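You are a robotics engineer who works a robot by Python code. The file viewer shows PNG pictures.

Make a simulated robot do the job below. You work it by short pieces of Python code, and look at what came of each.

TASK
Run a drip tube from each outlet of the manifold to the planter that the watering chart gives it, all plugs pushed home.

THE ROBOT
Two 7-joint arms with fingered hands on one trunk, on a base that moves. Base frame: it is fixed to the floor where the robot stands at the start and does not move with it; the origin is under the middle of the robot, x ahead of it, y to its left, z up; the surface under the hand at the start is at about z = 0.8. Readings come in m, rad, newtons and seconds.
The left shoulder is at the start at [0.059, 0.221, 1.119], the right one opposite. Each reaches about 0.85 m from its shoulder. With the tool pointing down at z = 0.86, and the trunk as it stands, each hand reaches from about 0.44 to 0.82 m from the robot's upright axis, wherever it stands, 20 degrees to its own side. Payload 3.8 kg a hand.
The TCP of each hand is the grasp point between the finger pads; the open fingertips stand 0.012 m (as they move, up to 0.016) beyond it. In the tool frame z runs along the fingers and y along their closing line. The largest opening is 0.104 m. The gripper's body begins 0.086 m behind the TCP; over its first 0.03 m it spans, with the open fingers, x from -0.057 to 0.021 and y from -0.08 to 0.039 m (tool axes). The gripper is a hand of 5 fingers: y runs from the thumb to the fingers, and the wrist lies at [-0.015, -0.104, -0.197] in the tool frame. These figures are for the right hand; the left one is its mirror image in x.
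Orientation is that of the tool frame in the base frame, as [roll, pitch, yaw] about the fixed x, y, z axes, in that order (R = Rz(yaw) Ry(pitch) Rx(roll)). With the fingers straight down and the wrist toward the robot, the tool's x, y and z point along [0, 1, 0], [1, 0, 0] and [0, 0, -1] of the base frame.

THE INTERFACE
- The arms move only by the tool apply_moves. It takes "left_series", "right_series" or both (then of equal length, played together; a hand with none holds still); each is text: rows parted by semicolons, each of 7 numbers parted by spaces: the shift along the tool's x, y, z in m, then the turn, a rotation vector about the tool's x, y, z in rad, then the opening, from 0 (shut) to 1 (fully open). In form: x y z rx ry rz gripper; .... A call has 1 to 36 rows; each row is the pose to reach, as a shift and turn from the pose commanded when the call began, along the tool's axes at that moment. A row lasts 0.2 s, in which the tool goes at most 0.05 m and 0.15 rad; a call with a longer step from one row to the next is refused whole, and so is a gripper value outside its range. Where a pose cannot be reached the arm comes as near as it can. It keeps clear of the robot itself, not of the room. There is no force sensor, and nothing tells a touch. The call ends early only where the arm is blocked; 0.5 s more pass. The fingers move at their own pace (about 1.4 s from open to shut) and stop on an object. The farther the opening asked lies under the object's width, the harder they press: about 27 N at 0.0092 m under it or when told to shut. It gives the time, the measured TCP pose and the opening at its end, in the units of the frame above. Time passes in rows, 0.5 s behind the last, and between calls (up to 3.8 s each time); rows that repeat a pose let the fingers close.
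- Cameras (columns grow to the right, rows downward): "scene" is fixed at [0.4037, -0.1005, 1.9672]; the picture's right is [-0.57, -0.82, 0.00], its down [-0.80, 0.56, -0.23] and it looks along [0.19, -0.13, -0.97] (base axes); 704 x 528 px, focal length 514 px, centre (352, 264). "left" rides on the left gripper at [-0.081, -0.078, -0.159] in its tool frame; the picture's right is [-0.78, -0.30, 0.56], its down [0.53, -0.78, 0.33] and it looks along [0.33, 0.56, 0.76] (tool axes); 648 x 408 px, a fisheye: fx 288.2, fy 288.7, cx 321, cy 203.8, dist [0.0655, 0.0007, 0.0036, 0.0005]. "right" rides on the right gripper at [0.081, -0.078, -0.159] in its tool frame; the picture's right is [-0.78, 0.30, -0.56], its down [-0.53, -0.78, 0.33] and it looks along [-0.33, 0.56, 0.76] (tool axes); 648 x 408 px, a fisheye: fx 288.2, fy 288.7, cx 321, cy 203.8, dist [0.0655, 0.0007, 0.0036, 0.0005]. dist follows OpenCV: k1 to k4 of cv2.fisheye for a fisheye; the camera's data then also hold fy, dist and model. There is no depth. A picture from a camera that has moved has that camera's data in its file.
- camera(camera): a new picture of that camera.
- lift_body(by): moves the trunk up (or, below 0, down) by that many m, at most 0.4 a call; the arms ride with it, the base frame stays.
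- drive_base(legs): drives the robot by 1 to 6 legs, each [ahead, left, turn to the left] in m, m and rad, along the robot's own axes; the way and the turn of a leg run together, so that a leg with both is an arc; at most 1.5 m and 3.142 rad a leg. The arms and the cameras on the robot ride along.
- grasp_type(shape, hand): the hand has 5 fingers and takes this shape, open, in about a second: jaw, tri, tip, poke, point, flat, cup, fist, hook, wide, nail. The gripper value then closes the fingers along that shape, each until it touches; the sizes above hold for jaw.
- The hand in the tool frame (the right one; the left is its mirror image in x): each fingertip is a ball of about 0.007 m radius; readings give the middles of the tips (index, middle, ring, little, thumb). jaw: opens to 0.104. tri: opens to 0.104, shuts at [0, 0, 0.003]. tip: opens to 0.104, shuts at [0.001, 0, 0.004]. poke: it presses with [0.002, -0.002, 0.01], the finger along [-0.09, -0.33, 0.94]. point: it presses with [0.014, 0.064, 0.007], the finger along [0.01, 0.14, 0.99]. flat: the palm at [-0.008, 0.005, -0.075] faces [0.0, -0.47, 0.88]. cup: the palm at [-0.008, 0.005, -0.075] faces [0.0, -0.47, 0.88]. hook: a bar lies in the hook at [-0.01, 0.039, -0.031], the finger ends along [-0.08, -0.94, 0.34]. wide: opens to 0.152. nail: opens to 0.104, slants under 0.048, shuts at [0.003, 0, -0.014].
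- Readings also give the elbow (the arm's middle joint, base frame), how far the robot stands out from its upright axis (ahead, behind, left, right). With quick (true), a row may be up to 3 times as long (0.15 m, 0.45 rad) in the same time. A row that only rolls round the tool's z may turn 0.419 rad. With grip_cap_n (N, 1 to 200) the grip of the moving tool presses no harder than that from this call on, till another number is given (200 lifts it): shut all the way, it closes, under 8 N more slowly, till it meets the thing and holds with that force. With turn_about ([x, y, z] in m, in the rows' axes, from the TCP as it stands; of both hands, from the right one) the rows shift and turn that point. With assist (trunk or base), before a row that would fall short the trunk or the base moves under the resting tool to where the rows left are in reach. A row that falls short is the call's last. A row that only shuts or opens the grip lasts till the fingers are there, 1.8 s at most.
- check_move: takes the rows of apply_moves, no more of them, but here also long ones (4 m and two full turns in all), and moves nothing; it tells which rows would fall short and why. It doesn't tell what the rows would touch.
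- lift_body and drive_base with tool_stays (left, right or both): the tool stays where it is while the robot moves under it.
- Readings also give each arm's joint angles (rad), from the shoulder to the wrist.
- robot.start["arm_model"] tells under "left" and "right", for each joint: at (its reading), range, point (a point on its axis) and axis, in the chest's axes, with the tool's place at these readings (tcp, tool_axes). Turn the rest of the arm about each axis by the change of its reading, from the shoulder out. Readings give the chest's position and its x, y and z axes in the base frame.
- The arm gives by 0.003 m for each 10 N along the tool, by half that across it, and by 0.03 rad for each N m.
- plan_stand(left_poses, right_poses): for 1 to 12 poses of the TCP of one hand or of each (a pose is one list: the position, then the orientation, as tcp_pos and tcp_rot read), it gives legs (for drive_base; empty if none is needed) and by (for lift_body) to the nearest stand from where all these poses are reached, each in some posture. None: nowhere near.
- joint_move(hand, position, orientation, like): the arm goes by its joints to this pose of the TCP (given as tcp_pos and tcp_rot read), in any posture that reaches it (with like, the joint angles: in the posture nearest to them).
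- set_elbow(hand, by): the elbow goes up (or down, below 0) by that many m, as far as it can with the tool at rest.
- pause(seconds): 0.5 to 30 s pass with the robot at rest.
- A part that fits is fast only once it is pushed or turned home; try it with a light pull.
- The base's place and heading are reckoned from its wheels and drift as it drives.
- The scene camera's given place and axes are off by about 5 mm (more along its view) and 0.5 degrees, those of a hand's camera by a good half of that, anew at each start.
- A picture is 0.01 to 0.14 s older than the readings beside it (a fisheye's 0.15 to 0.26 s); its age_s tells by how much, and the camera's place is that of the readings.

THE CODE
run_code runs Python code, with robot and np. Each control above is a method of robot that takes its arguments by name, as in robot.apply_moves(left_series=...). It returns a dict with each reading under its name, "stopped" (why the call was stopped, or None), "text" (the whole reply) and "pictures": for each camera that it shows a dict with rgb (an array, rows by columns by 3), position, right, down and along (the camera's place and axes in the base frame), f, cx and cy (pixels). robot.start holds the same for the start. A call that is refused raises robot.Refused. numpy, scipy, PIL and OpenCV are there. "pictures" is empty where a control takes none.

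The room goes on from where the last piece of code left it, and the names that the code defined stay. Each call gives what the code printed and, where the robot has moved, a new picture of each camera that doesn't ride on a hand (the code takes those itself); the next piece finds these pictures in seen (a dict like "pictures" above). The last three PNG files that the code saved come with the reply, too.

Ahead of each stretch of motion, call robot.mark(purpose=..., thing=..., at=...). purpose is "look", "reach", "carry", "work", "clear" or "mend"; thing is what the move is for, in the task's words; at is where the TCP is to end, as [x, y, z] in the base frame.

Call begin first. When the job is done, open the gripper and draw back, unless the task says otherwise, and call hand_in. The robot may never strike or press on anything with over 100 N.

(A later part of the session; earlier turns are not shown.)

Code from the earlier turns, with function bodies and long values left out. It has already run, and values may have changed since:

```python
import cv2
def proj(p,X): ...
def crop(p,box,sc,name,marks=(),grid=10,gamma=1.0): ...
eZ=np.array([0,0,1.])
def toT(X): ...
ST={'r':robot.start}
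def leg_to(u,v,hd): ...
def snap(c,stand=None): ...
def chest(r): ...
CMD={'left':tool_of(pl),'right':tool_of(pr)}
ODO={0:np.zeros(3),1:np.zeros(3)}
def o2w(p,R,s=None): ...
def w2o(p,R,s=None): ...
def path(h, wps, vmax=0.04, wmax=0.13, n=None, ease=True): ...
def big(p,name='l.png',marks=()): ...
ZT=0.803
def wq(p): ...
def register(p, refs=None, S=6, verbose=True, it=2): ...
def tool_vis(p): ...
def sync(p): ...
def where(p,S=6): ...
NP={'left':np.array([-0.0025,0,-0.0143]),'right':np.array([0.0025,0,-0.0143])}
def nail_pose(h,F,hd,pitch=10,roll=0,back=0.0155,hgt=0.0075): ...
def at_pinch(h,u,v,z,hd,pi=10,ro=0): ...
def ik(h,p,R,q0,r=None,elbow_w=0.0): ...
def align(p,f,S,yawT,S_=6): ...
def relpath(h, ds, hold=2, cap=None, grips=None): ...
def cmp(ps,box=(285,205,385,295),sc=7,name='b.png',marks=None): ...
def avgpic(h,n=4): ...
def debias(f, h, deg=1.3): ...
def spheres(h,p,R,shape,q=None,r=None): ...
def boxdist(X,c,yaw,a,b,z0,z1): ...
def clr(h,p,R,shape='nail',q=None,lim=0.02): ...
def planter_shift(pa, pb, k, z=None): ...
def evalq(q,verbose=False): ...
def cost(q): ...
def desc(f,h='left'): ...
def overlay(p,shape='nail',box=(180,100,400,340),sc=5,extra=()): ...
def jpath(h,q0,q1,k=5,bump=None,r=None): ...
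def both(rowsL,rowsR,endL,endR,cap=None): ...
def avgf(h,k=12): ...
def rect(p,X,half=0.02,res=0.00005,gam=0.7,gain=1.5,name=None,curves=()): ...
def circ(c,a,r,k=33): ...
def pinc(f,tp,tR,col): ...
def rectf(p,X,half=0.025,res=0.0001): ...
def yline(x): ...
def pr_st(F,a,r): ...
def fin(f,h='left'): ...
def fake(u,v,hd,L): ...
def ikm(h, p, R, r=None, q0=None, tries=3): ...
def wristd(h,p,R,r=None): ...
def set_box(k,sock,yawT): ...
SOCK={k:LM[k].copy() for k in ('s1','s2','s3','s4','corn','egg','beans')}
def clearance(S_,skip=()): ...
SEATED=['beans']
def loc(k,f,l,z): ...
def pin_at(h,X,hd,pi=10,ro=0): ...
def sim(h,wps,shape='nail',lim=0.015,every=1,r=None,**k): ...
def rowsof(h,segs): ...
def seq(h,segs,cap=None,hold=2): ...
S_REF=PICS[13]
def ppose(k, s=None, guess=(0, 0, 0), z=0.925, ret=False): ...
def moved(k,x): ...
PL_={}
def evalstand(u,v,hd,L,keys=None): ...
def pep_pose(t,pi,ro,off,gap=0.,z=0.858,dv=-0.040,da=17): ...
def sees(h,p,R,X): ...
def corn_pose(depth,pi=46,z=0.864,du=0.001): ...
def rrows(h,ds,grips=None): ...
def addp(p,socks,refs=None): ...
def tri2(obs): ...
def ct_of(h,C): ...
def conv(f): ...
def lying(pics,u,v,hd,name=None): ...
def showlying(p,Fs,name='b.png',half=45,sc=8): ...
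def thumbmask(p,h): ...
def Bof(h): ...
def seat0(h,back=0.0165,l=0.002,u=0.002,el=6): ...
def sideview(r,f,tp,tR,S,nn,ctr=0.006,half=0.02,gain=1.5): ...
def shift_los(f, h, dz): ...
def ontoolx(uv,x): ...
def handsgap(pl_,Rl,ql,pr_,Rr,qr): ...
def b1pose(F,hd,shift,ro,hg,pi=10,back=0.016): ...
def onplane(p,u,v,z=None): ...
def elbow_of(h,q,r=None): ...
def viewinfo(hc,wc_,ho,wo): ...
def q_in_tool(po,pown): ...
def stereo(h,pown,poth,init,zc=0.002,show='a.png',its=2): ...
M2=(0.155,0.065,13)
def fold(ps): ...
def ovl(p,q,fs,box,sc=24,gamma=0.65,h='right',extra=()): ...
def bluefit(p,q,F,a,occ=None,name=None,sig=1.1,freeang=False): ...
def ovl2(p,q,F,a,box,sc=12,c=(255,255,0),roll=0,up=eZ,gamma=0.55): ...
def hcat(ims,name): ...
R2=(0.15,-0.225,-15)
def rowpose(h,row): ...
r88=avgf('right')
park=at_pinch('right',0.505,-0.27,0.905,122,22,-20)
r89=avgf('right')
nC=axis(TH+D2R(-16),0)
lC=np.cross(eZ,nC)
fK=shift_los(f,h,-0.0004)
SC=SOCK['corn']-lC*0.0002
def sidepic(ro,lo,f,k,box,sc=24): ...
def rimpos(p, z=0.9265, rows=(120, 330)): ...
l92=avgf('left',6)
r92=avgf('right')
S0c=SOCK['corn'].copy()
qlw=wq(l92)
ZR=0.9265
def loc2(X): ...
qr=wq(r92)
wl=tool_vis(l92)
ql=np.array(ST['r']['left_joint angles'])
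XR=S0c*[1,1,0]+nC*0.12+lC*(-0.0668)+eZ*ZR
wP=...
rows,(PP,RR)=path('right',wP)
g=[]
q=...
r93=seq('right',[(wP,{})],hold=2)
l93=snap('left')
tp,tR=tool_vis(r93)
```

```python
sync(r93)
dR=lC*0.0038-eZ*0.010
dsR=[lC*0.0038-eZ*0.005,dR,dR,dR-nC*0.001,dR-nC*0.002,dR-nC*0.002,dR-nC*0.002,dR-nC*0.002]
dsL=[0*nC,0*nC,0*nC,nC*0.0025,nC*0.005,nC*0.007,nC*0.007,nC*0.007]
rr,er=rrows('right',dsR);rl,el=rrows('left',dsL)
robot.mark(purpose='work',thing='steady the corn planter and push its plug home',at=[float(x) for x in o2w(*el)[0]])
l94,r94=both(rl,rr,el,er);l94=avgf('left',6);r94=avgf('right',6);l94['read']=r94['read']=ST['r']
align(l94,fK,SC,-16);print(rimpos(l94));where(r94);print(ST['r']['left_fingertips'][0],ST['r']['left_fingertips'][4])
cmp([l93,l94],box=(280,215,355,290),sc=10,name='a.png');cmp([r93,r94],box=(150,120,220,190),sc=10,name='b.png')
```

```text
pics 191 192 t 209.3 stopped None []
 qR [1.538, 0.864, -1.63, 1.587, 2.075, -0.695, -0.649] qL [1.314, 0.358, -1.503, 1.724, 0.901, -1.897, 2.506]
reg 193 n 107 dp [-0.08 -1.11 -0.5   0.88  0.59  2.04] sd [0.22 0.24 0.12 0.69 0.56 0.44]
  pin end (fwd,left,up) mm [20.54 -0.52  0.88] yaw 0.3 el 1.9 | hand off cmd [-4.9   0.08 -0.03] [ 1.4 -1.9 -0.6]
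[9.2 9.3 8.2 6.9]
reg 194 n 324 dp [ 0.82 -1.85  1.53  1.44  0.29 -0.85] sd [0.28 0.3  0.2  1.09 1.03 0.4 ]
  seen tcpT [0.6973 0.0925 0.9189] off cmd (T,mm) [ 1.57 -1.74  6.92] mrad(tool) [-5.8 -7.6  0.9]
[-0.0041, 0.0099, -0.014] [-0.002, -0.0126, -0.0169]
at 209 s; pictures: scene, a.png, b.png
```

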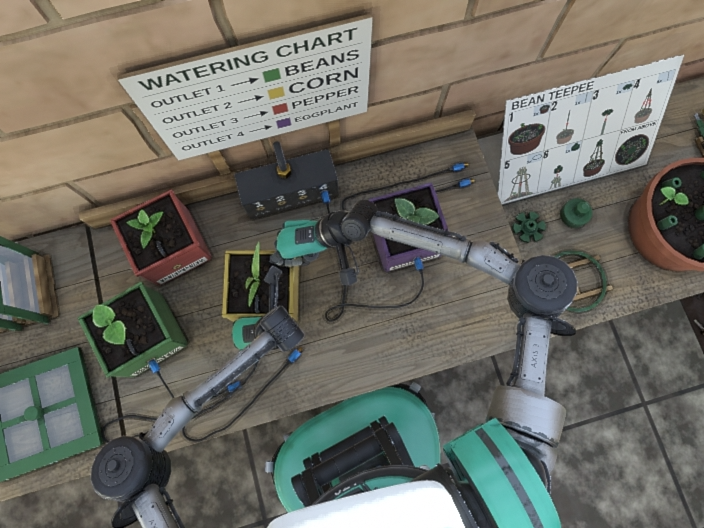

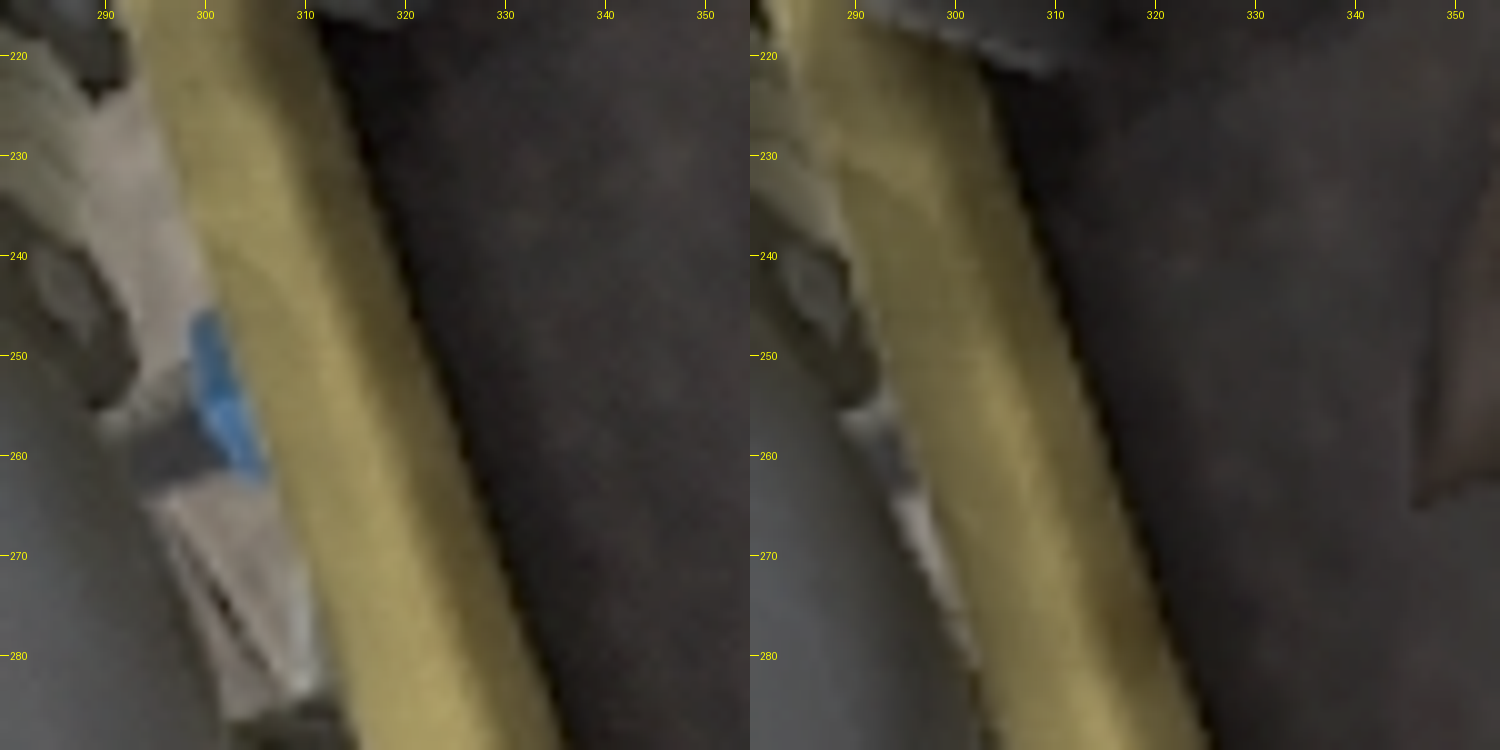

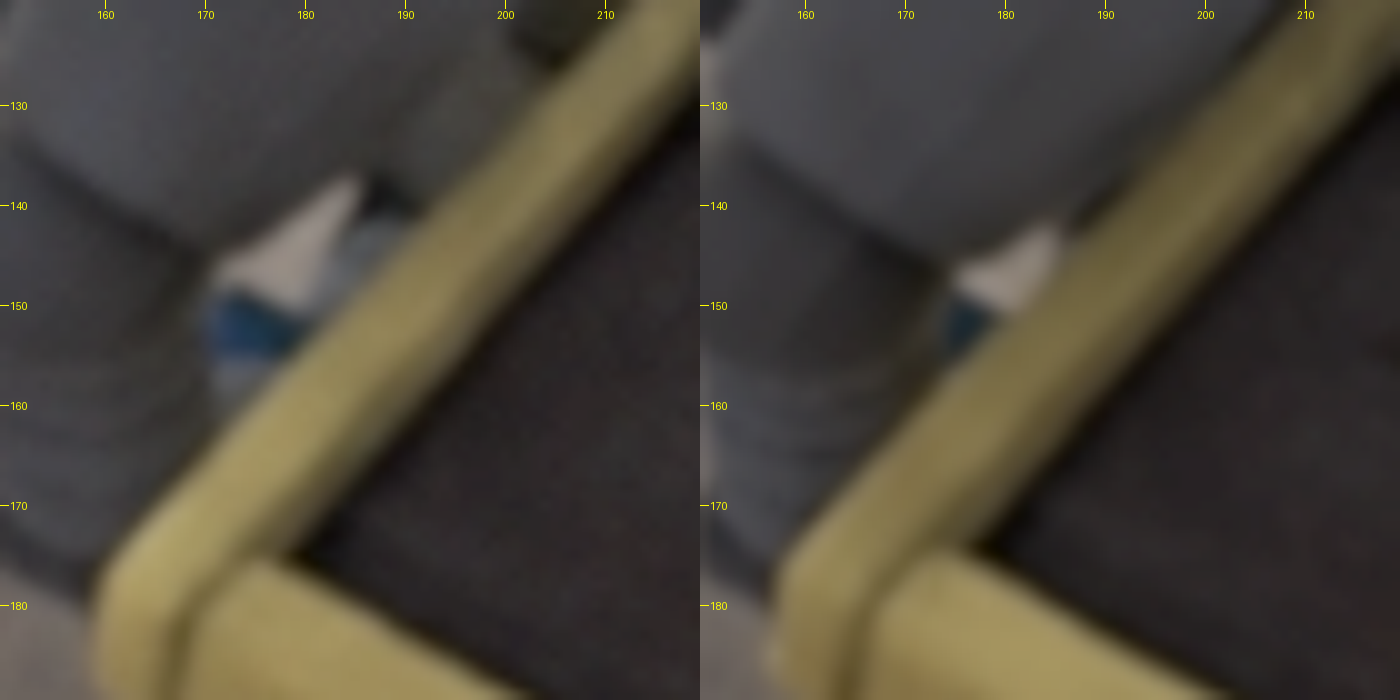

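```python
ds=[-nC*0.005,-nC*0.0095]
robot.mark(purpose='work',thing='light pull on the plug in the corn socket',at=[float(x) for x in o2w(*CMD['left'])[0]+ds[-1]])
l95=relpath('left',ds,hold=2);l95=avgf('left',6);l95['read']=ST['r']
align(l95,fK,SC,-16);print(rimpos(l95));cmp([l94,l95],box=(280,215,355,290),sc=10,name='a.png')
```

```text
pic 195 rows 4 t 210.2 stopped None gap 0.0067 tips [-0.0046, 0.0092, -0.0146] [-0.0044, -0.0128, -0.0152] []
  q [1.309, 0.367, -1.501, 1.747, 0.897, -1.901, 2.513] elbowT [0.3972 0.4225 1.0754]
reg 196 n 120 dp [-0.44  0.23 -0.54  0.58  0.24 -2.27] sd [0.22 0.21 0.12 0.67 0.58 0.47]
  pin end (fwd,left,up) mm [18.33 -1.26  1.09] yaw 0.3 el 2.2 | hand off cmd [ 2.44 -0.65  0.06] [ 0.6 -5.9 -1.4]
[9.2 9.4 8.1 7.9]
at 210 s; pictures: scene, a.png
```

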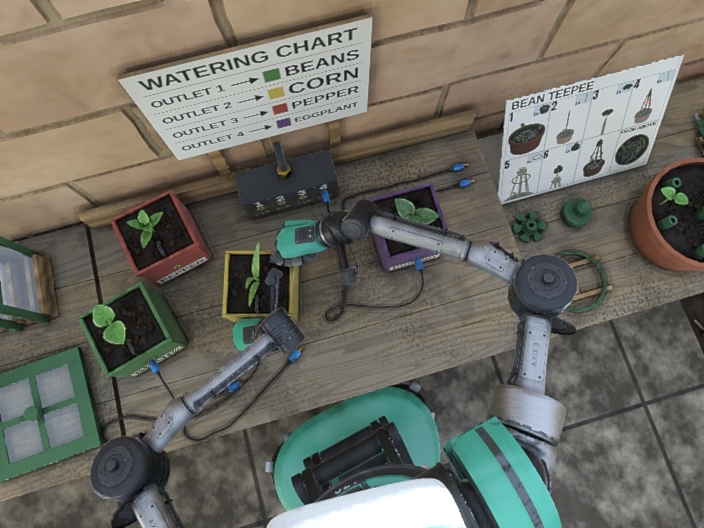

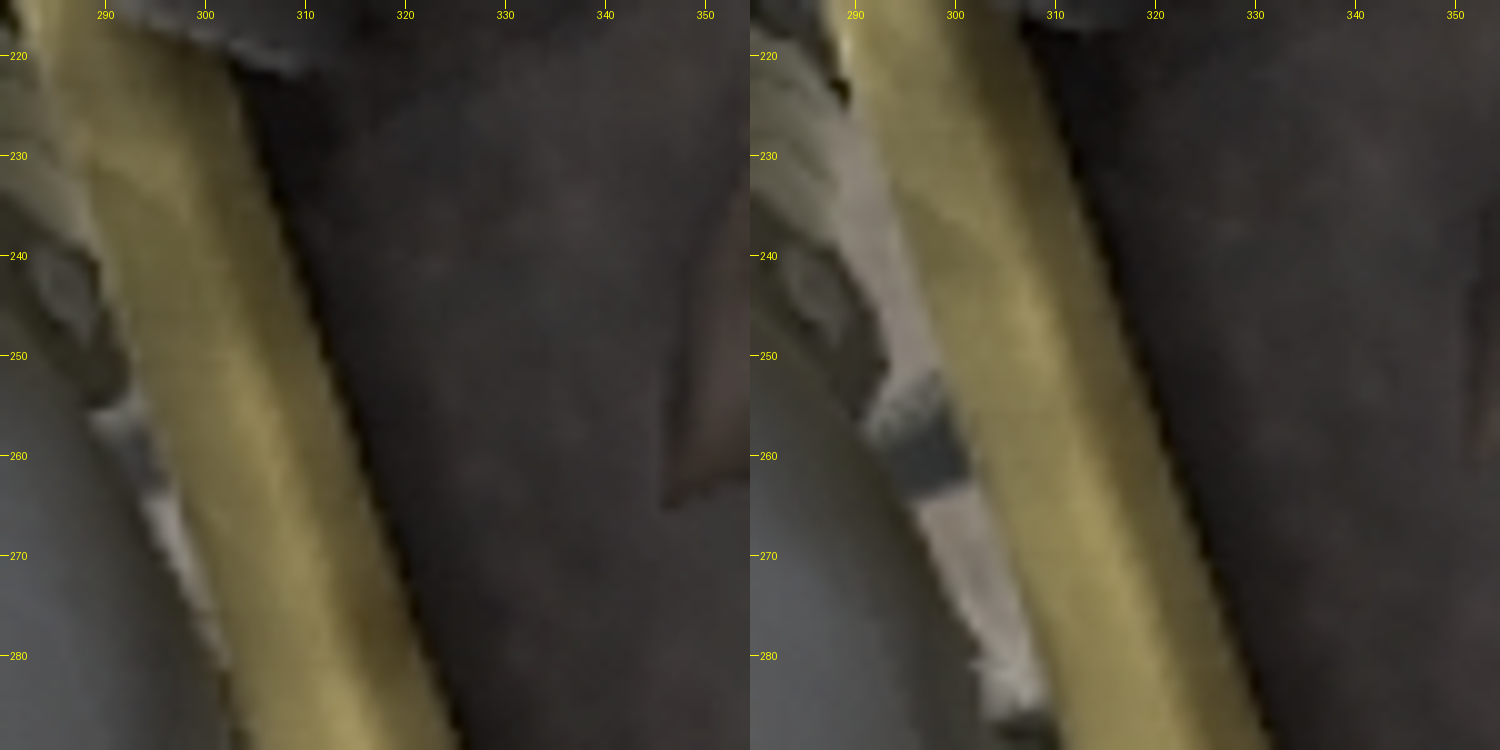

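```python
SOCK['corn']=S0c+nC*0.0076;set_box('corn',SOCK['corn'],-16);SEATED.append('corn')
qs=wq(S_REF)
TL=tri2([(qs,506,100),(wq(r88),508,200),(wq(r89),588,195)]);print('sign top left',np.round(toT(TL),3),[np.round(proj(q,TL),1) for q in (qs,wq(r88),wq(r89))])
print('sign bottom left',np.round(toT(onplane(S_REF,500,203,ZT)),3),'bottom right',np.round(toT(onplane(S_REF,645,165,ZT)),3),'top right',np.round(toT(onplane(S_REF,682,56,TL[2])),3))
pL,RL=o2w(*CMD['left']);pL=pL+nC*0.002
wL=[(pL-nC*0.016+eZ*0.028,RL),at_pinch('left',0.535,0.2,0.97,-30,10,14),at_pinch('left',0.535,0.19,1.085,-52,12,16)]
sim('left',wL,lim=0.015)
pR,RRr=o2w(*CMD['right'])
wR=[(pR+eZ*0.03-lC*0.012,RRr),at_pinch('right',0.675,-0.02,0.99,156,10,-14),at_pinch('right',0.565,-0.17,0.99,135,18,-18),park]
sim('right',wR,shape='nail0',lim=0.015,every=4)
q=np.array(ST['r']['right_joint angles'])
for w in wR: q,_=ik('right',*w,q)
ql=np.array(ST['r']['left_joint angles'])
for w in wL: ql,_=ik('left',*w,ql)
r0=fake(*M2,0.05);c0,Rc0=o2w(*chest(r0));pl0,Rl0=wL[-1]
for t in (0,0.25,0.5,0.75,1):
    r_=fake(M2[0]+(R2[0]-M2[0])*t,M2[1]+(R2[1]-M2[1])*t,M2[2]+(R2[2]-M2[2])*t,0.05);q,e1=ik('right',*park,q,r_);c1,Rc1=o2w(*chest(r_));w=(c1+Rc1@Rc0.T@(pl0-c0),Rc1@Rc0.T@Rl0)
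    A=spheres('left',*w,'nail',ql,r_);B=spheres('right',*park,'nail',q,r_);d=np.linalg.norm(A[:,None,:3]-B[None,:,:3],axis=2)-A[:,None,3]-B[None,:,3]
    print(np.round(q,2),round(e1,2),np.round(toT(w[0]),3),round(d.min(),3),{k:round(float(v.min())*1000,1) for k,v in clearance(np.vstack([A,B])).items() if v.min()<0.03})
```

```text
sign top left [ 0.912 -0.45   0.965] [array([505.9, 100.1]), array([508.8, 199.9]), array([587.4, 195.1])]
sign bottom left [ 0.736 -0.423  0.801] bottom right [ 0.733 -0.798  0.801] top right [ 0.909 -0.864  0.965]
rows 8 every row is in reach
0 [0.577 0.193 0.884] [ 1.32  0.4  -1.47  1.82  0.93 -1.95  2.53] 0.0 {'corn': (8.4, 5), 'corn_plant': (4.4, 20), 'plug_corn': (8.7, 0)}
1 [0.564 0.196 0.908] [ 1.35  0.46 -1.45  1.94  0.96 -1.97  2.51] 0.0 {'corn_plant': (11.4, 20)}
2 [0.547 0.198 0.934] [ 1.37  0.54 -1.41  2.08  0.98 -1.96  2.46] 0.0 {}
3 [0.536 0.2   0.963] [ 1.4   0.61 -1.36  2.19  1.01 -1.93  2.37] 0.0 {}
4 [0.535 0.199 0.997] [ 1.45  0.64 -1.29  2.22  1.08 -1.91  2.25] 0.0 {}
5 [0.535 0.197 1.031] [ 1.5   0.66 -1.22  2.22  1.16 -1.9   2.12] 0.0 {}
6 [0.535 0.193 1.061] [ 1.54  0.66 -1.16  2.2   1.23 -1.9   2.02] 0.0 {}
7 [0.535 0.19  1.085] [ 1.57  0.65 -1.12  2.18  1.29 -1.9   1.94] 0.0 {}
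rows 15 every row is in reach
0 [0.692 0.085 0.947] [ 1.57  0.88 -1.63  1.62  2.07 -0.72 -0.62] 0.0 {'corn': (14.3, 0), 'corn_plant': (9.2, 2)}
4 [ 0.675 -0.021  0.99 ] [ 1.6   1.25 -1.59  1.83  2.15 -0.76 -0.62] 0.0 {}
8 [ 0.584 -0.145  0.99 ] [ 1.58  1.86 -1.65  2.17  2.33 -0.7  -0.74] 0.0 {}
12 [ 0.521 -0.241  0.942] [ 1.66  2.23 -1.92  2.17  2.49 -0.76 -1.07] 0.0 {}
14 [ 0.505 -0.27   0.905] [ 1.72  2.29 -2.06  2.08  2.53 -0.77 -1.2 ] 0.0 {}
[ 1.77  2.37 -2.07  2.09  2.48 -0.82 -1.17] 0.0 [0.532 0.187 1.071] 0.43 {}
[ 1.73  2.09 -2.11  2.26  2.41 -0.52 -1.02] 0.0 [0.543 0.068 1.071] 0.324 {}
[ 1.61  1.71 -2.05  2.34  2.14 -0.22 -0.65] 0.0 [ 0.548 -0.053  1.071] 0.227 {}
[ 1.14  1.31 -1.54  2.34  0.99 -0.26  0.55] 0.0 [ 0.547 -0.174  1.071] 0.142 {}
[ 1.05  0.91 -1.44  2.25  0.73 -0.49  0.76] 0.0 [ 0.54  -0.294  1.071] 0.094 {}
at 210 s; pictures: scene
```

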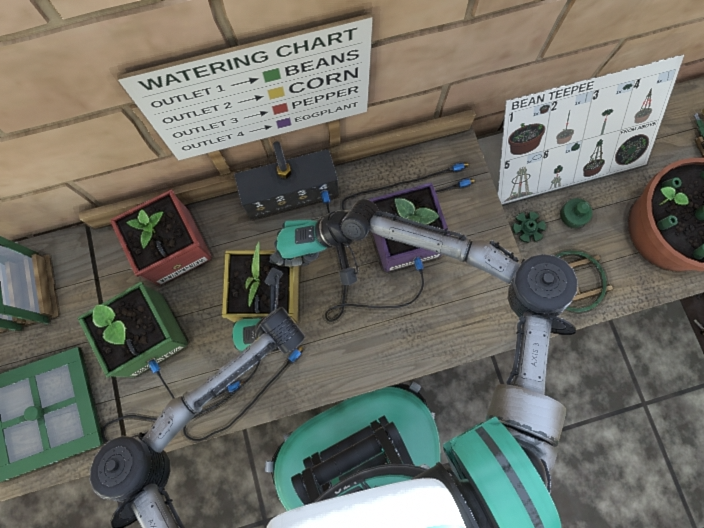

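```python
_clr0=clearance
def clearance(S_,skip=()):
    o=_clr0(S_,skip);X=toT(S_[:,:3]);a=np.array([0.73,0.795]);b=np.array([0.915,0.968]);t=(((X[:,[0,2]]-a)@(b-a))/((b-a)@(b-a))).clip(0,1)
    d2=np.linalg.norm(X[:,[0,2]]-(a+t[:,None]*(b-a)),axis=1);dv=np.maximum(X[:,1]-(-0.42-0.027*t),0);o['sign']=np.hypot(d2,dv)-S_[:,3];return o
rl,el=rowsof('left',[([(pL,RL)],dict(n=1,ease=False)),0.27,([(pL-nC*0.007+eZ*0.011,RL)],dict(n=1,ease=False)),([w+(g,) for w,g in zip(wL,(0.27,0.25,0.22))],{})])
rr,er=rowsof('right',[([(pR+eZ*0.012,RRr)],dict(n=2,ease=False)),(wR,{})])
robot.mark(purpose='clear',thing='corn planter and its seated plug',at=[float(x) for x in wL[-1][0]])
l96,r96=both(rl,rr+[rr[-1]],el,er);big(l96,'l.png');big(r96,'r.png')
```

```text
pics 197 198 t 213.9 stopped None []
 qR [1.7, 2.292, -2.056, 2.084, 2.56, -0.77, -1.223] qL [1.749, 0.702, -1.278, 2.173, 1.388, -1.785, 1.969]
at 214 s; pictures: scene, l.png, r.png
```

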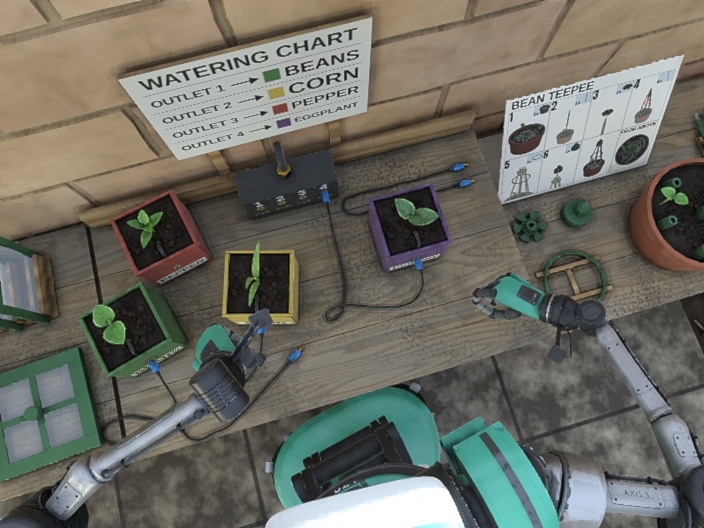

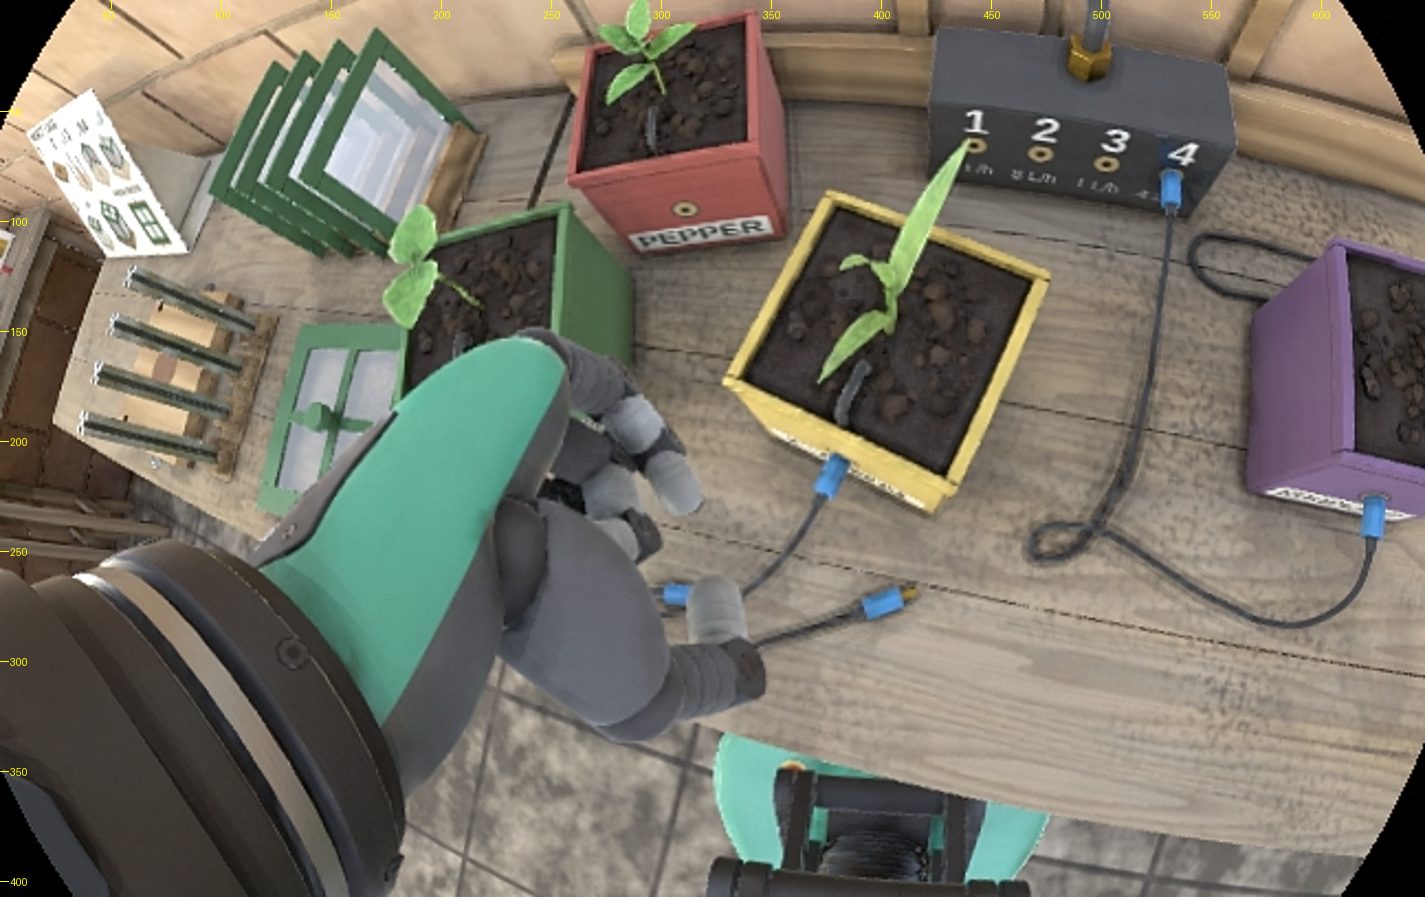

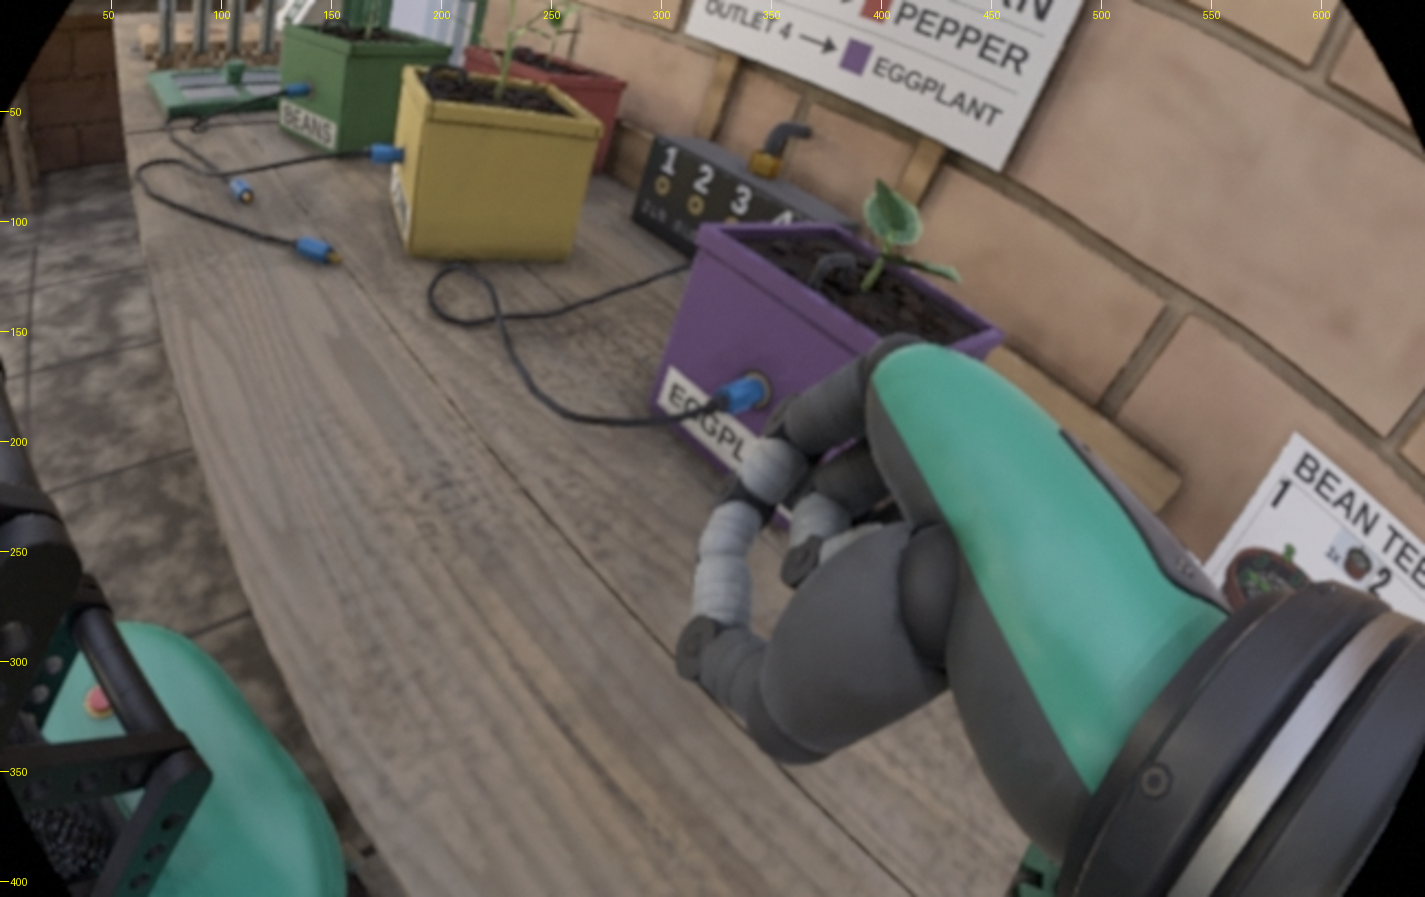

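```python
register(l96);a=toT(onplane(l96,409,271));FB2=lying([l96],a[0],a[1],-65,'B2')
print(clr('left',*nail_pose('left',*FB2,10,0,0.016,0.006),'nail',None,0.03))
hcat([ovl2(l96,wq(l96),SOCK['corn'],nC,(358,195,400,237),sc=16,gamma=0.8),crop(r96,(160,50,202,92),16,None,gamma=0.7)],'a.png')
robot.mark(purpose='reach',thing='plug of the pepper tube, for outlet 3',at=[float(x) for x in PL_['D2'][1]])
r=robot.drive_base(legs=[leg_to(*R2)],tool_stays='right');ST['r']=r;print(r['text'])
STAND=3;ODO[3]=ODO[2].copy()
l97=snap('left');r97=snap('right');l97['read']=r97['read']=r
register(l97,S=12);register(r97,S=12);big(l97,'l.png')
```

```text
reg 197 n 1362 dp [ 0.55 -1.58 -0.43 -0.09 -1.39 -0.15] sd [0.14 0.15 0.13 0.25 0.35 0.18]
  plug B2 [0.5275 0.1301 0.8082] -57.3
{'table': (-3.4, 3), 'plug_corn': (24.3, 2)}
t: 216.9
left_tcp_pos: [0.5335, -0.2024, 1.0696]
left_tcp_rot: [-2.855, 0.194, 1.761]
left_finger_gap: 0.0224
left_shape: nail
left_fingertips: [[-0.0019, 0.0189, -0.0136], [0.0093, -0.0049, -0.047], [0.0249, -0.0072, -0.0558], [0.0369, -0.0082, -0.0619], [-0.0028, -0.02, -0.0148]]
left_joint angles: [1.749, 0.7, -1.278, 2.173, 1.388, -1.785, 1.969]
left_elbow: [0.5361, 0.1575, 1.1935]
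right_tcp_pos: [0.4, -0.4109, 0.8888]
right_tcp_rot: [2.768, -0.365, 1.933]
right_finger_gap: 0.0
right_shape: nail
right_fingertips: [[0.0042, 0.0031, -0.014], [-0.0076, -0.0027, -0.0586], [-0.0257, -0.0035, -0.0665], [-0.0374, -0.0054, -0.0697], [0.0018, -0.0066, -0.0156]]
right_joint angles: [1.52, 1.796, -1.997, 2.368, 2.304, -0.239, -0.843]
right_elbow: [-0.0201, -0.6013, 1.1666]
trunk travel left (down, up): [-0.248, 0.208]
robot x, y, heading: [0.1416, -0.1147, -0.322]
stands out: [0.462, 0.339, 0.447, 0.583]
chest position: [0.1426, -0.1186, 1.1763]
chest axes: [[0.9408, -0.3188, -0.1151], [0.3211, 0.9471, 0.0014], [0.1086, -0.0382, 0.9934]]
cut short: leg 1
reg 199 n 1113 dp [-5.02  0.29  2.48  0.53  3.    0.  ] sd [0.17 0.2  0.09 0.37 0.36 0.18]
reg 200 n 840 dp [-2.59 -2.83  0.86 -1.12 -1.39 -4.27] sd [0.11 0.14 0.12 0.42 0.31 0.21]
at 217 s; pictures: scene, a.png, l.png
```

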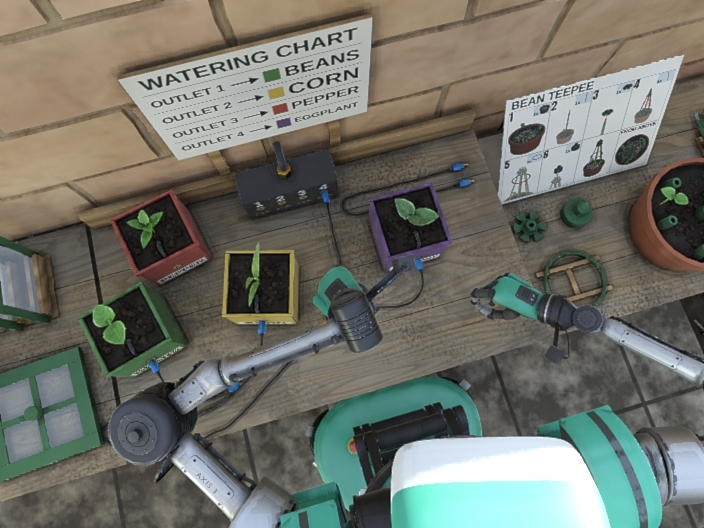

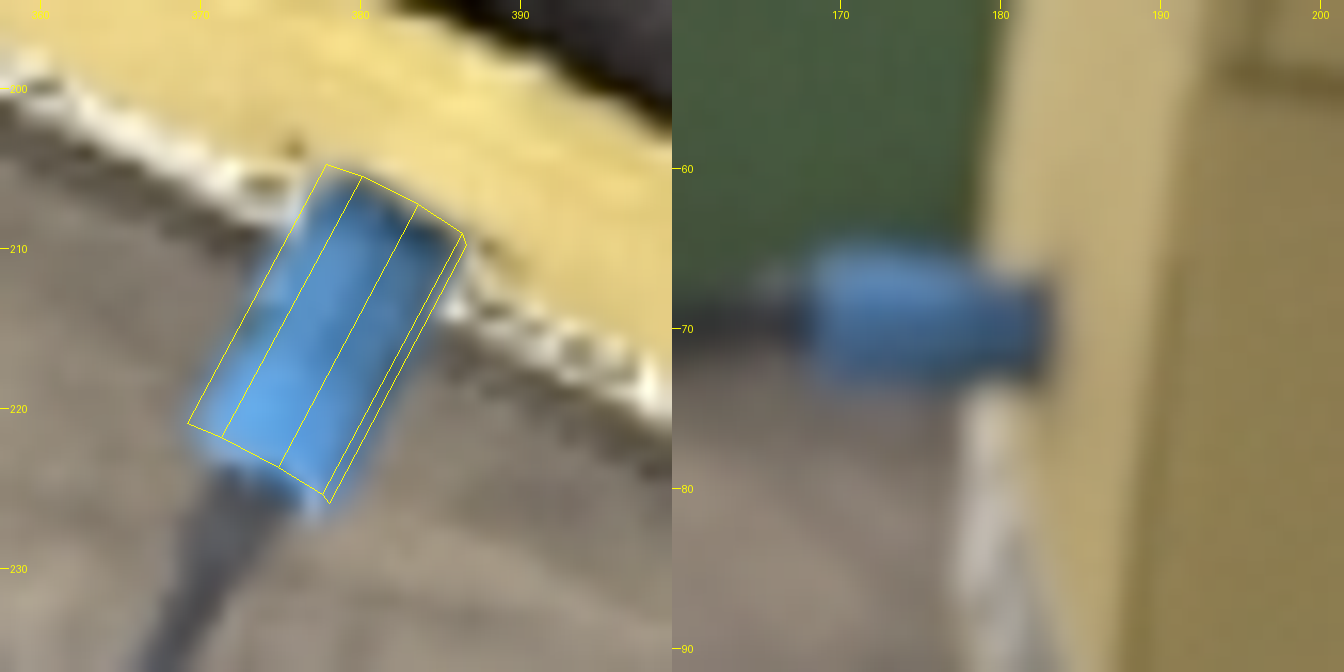

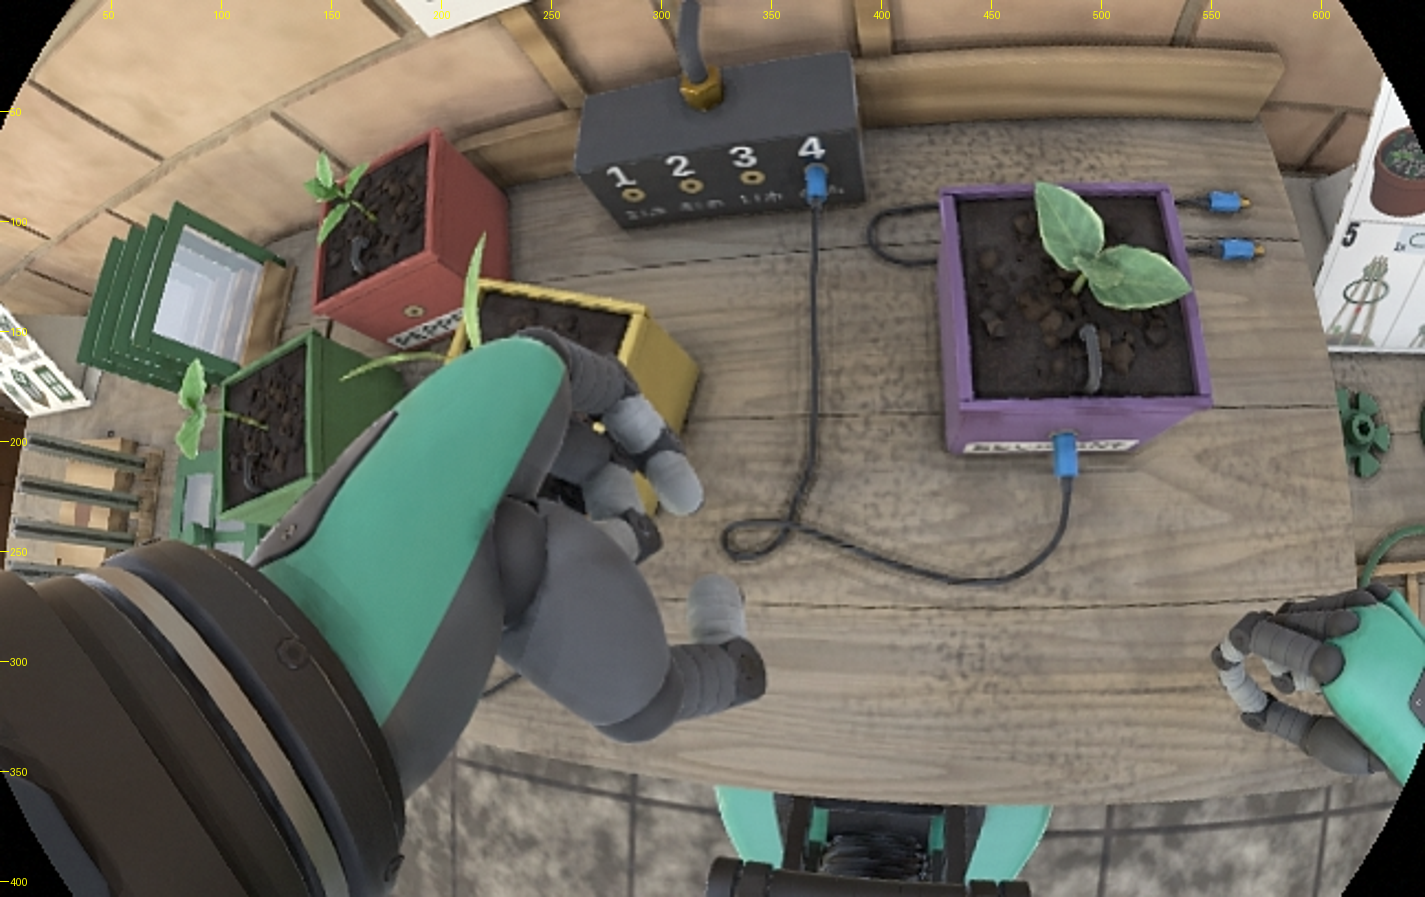

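```python
print(leg_to(*R2))
robot.mark(purpose='reach',thing='plug of the pepper tube, for outlet 3',at=[float(x) for x in PL_['D2'][1]])
r=robot.drive_base(legs=[leg_to(*R2)]);ST['r']=r;print(r['text'])
STAND=4;ODO[4]=ODO[2].copy()
l98=snap('left');r98=snap('right');l98['read']=r98['read']=r
register(l98,S=14);register(r98,S=14);big(l98,'l.png');big(r98,'r.png')
```

```text
[-0.0, -0.164, -0.268]
t: 218.9
left_tcp_pos: [0.424, -0.4481, 1.071]
left_tcp_rot: [-2.855, 0.197, 1.503]
left_finger_gap: 0.0224
left_shape: nail
left_fingertips: [[-0.0019, 0.0189, -0.0136], [0.0093, -0.0049, -0.047], [0.0249, -0.0072, -0.0558], [0.0369, -0.0082, -0.0619], [-0.0028, -0.02, -0.0148]]
left_joint angles: [1.749, 0.7, -1.278, 2.173, 1.388, -1.784, 1.969]
left_elbow: [0.5174, -0.098, 1.1944]
right_tcp_pos: [0.2426, -0.6158, 0.8882]
right_tcp_rot: [2.767, -0.366, 1.675]
right_finger_gap: 0.0
right_shape: nail
right_fingertips: [[0.0042, 0.0031, -0.014], [-0.0076, -0.0027, -0.0586], [-0.0257, -0.0035, -0.0665], [-0.0374, -0.0054, -0.0697], [0.0018, -0.0066, -0.0156]]
right_joint angles: [1.52, 1.798, -1.997, 2.368, 2.304, -0.239, -0.846]
right_elbow: [-0.2112, -0.6933, 1.1677]
trunk travel left (down, up): [-0.248, 0.208]
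robot x, y, heading: [0.0673, -0.2642, -0.587]
stands out: [0.462, 0.362, 0.447, 0.583]
chest position: [0.0695, -0.2683, 1.1769]
chest axes: [[0.8282, -0.5485, -0.1148], [0.5523, 0.8336, 0.0015], [0.0949, -0.0646, 0.9934]]
reg 201 n 439 dp [-6.55 -0.76  2.69  0.34  2.55  3.91] sd [0.23 0.2  0.09 0.36 0.43 0.17]
reg 202 n 446 dp [-6.57 -5.14  2.65 -2.48  1.82  0.38] sd [0.21 0.23 0.24 0.61 0.53 0.23]
at 219 s; pictures: scene, l.png, r.png
```

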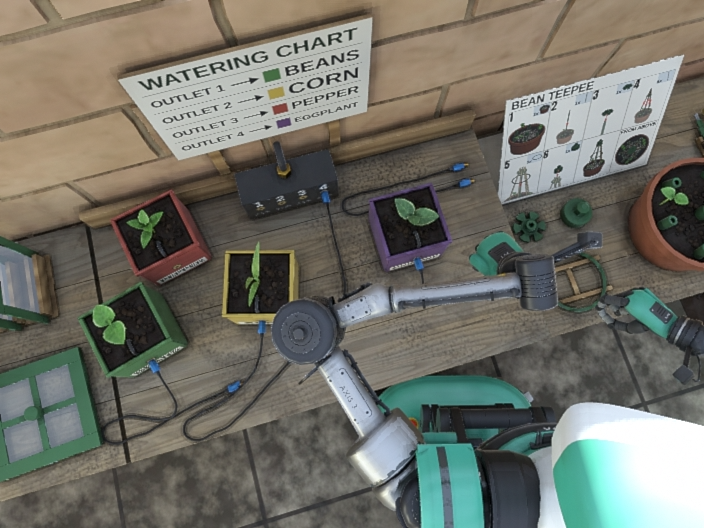

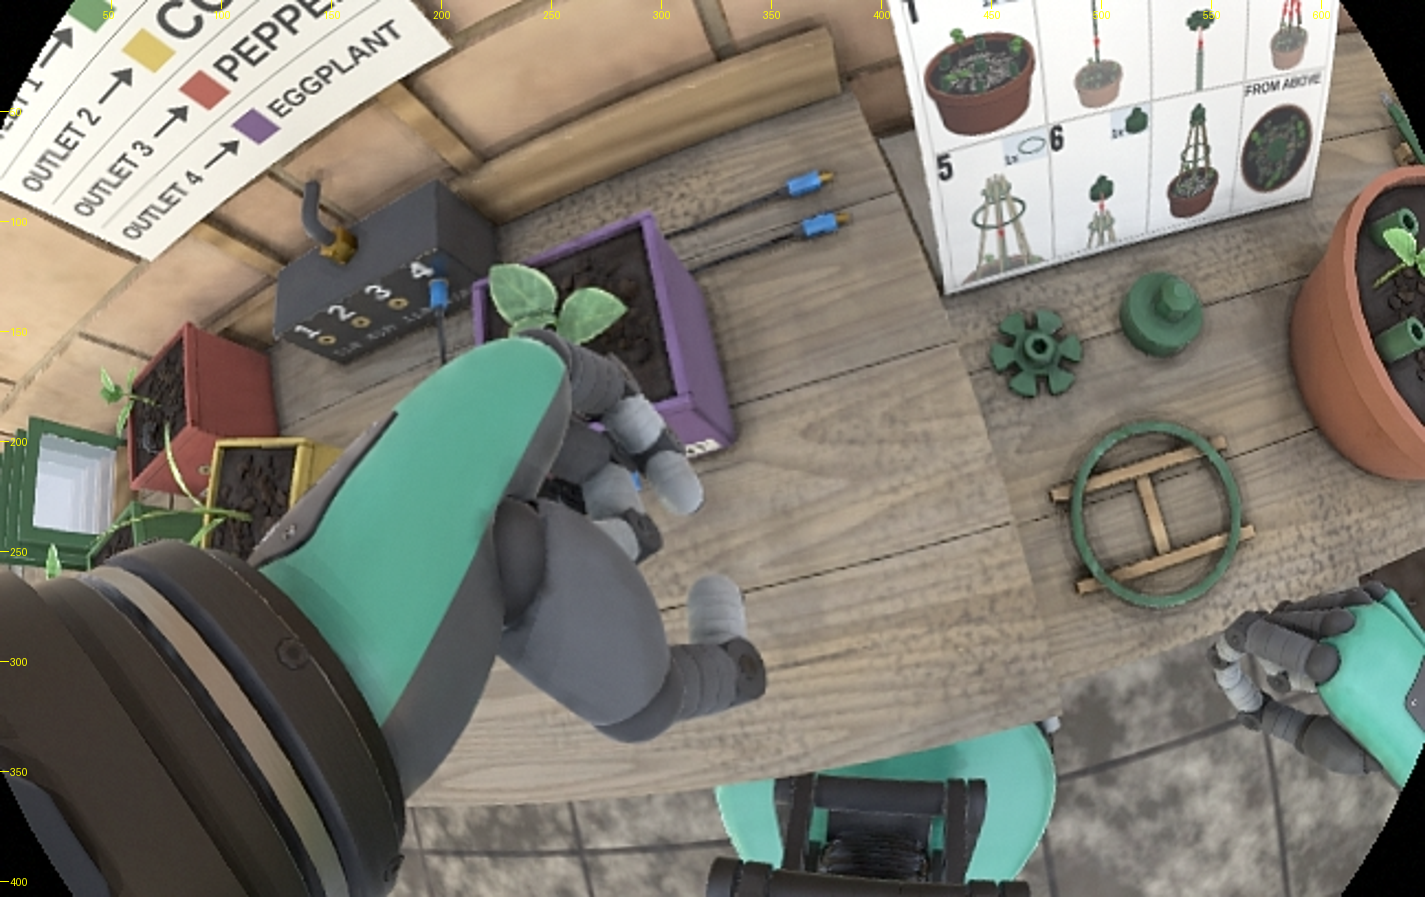

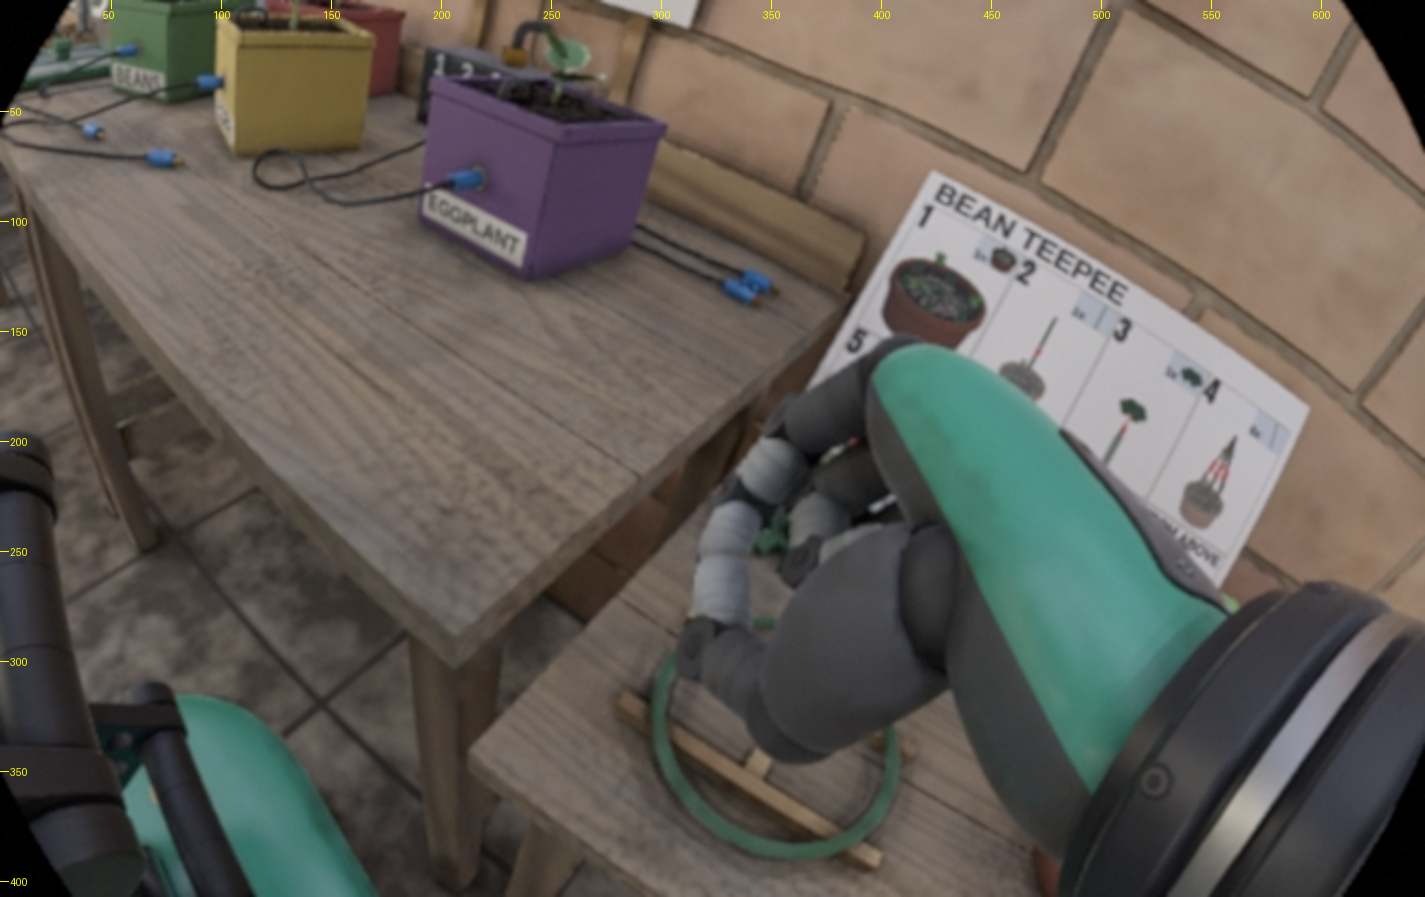

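```python
fold([l98,r98]);ODO[3]=(ODO[2]+ODO[4])/2
a=toT(onplane(l98,380,100));FD2=lying([l98],a[0],a[1],-86,'D2');a=toT(onplane(l98,372,81));FD1=lying([l98],a[0],a[1],-86,'D1')
showlying(l98,[FD1,FD2],'b.png',half=30,sc=12)
h='left';hovD=nail_pose(h,*FD2,10,0,0.016,0.024)
wD=[at_pinch(h,0.70,-0.33,1.0,-84,11,8),at_pinch(h,0.79,-0.352,0.89,-86,10,2),hovD]
sim(h,wD,lim=0.025);print(clr(h,*nail_pose(h,*FD2,10,0,0.016,0.006),'nail',None,0.03))
```

```text
ODO [ 1.31  6.5  -2.4 ]
reg 201 n 435 dp [-0.14 -0.69  0.42 -0.84  2.93  0.34] sd [0.22 0.2  0.09 0.36 0.43 0.17]
reg 202 n 446 dp [-1.02 -0.68 -0.25 -1.77 -0.23 -1.85] sd [0.2  0.22 0.23 0.59 0.51 0.23]
  plug D2 [ 0.8081 -0.3655  0.8082] -87.5
  plug D1 [ 0.8511 -0.3645  0.8082] -86.5
rows 12 every row is in reach
0 [ 0.567 -0.288  1.077] [ 1.74  0.69 -1.31  2.12  1.34 -1.75  1.92] 0.0 {}
1 [ 0.593 -0.296  1.066] [ 1.72  0.67 -1.34  2.05  1.28 -1.71  1.85] 0.0 {}
2 [ 0.621 -0.306  1.053] [ 1.71  0.64 -1.38  1.96  1.21 -1.65  1.78] 0.0 {}
3 [ 0.651 -0.316  1.035] [ 1.69  0.61 -1.42  1.87  1.14 -1.58  1.71] 0.0 {}
4 [ 0.681 -0.325  1.014] [ 1.66  0.57 -1.45  1.76  1.08 -1.51  1.64] 0.0 {}
5 [ 0.711 -0.333  0.991] [ 1.63  0.53 -1.49  1.65  1.02 -1.43  1.58] 0.0 {}
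6 [ 0.739 -0.341  0.964] [ 1.6   0.47 -1.53  1.53  0.97 -1.34  1.54] 0.0 {}
7 [ 0.765 -0.348  0.933] [ 1.56  0.42 -1.56  1.4   0.92 -1.25  1.5 ] 0.0 {}
8 [ 0.784 -0.352  0.903] [ 1.52  0.37 -1.59  1.28  0.87 -1.16  1.48] 0.0 {}
9 [ 0.796 -0.352  0.874] [ 1.48  0.33 -1.61  1.2   0.83 -1.08  1.47] 0.0 {}
10 [ 0.803 -0.351  0.847] [ 1.44  0.31 -1.63  1.13  0.8  -1.01  1.46] 0.0 {}
11 [ 0.807 -0.35   0.825] [ 1.41  0.29 -1.65  1.08  0.77 -0.96  1.46] 0.0 {'egg_plant': (16.2, 28), 'table': (14.6, 3)}
{'egg': (24.9, 18), 'egg_plant': (24.0, 19), 'table': (-3.4, 3)}
at 219 s; pictures: scene, b.png
```

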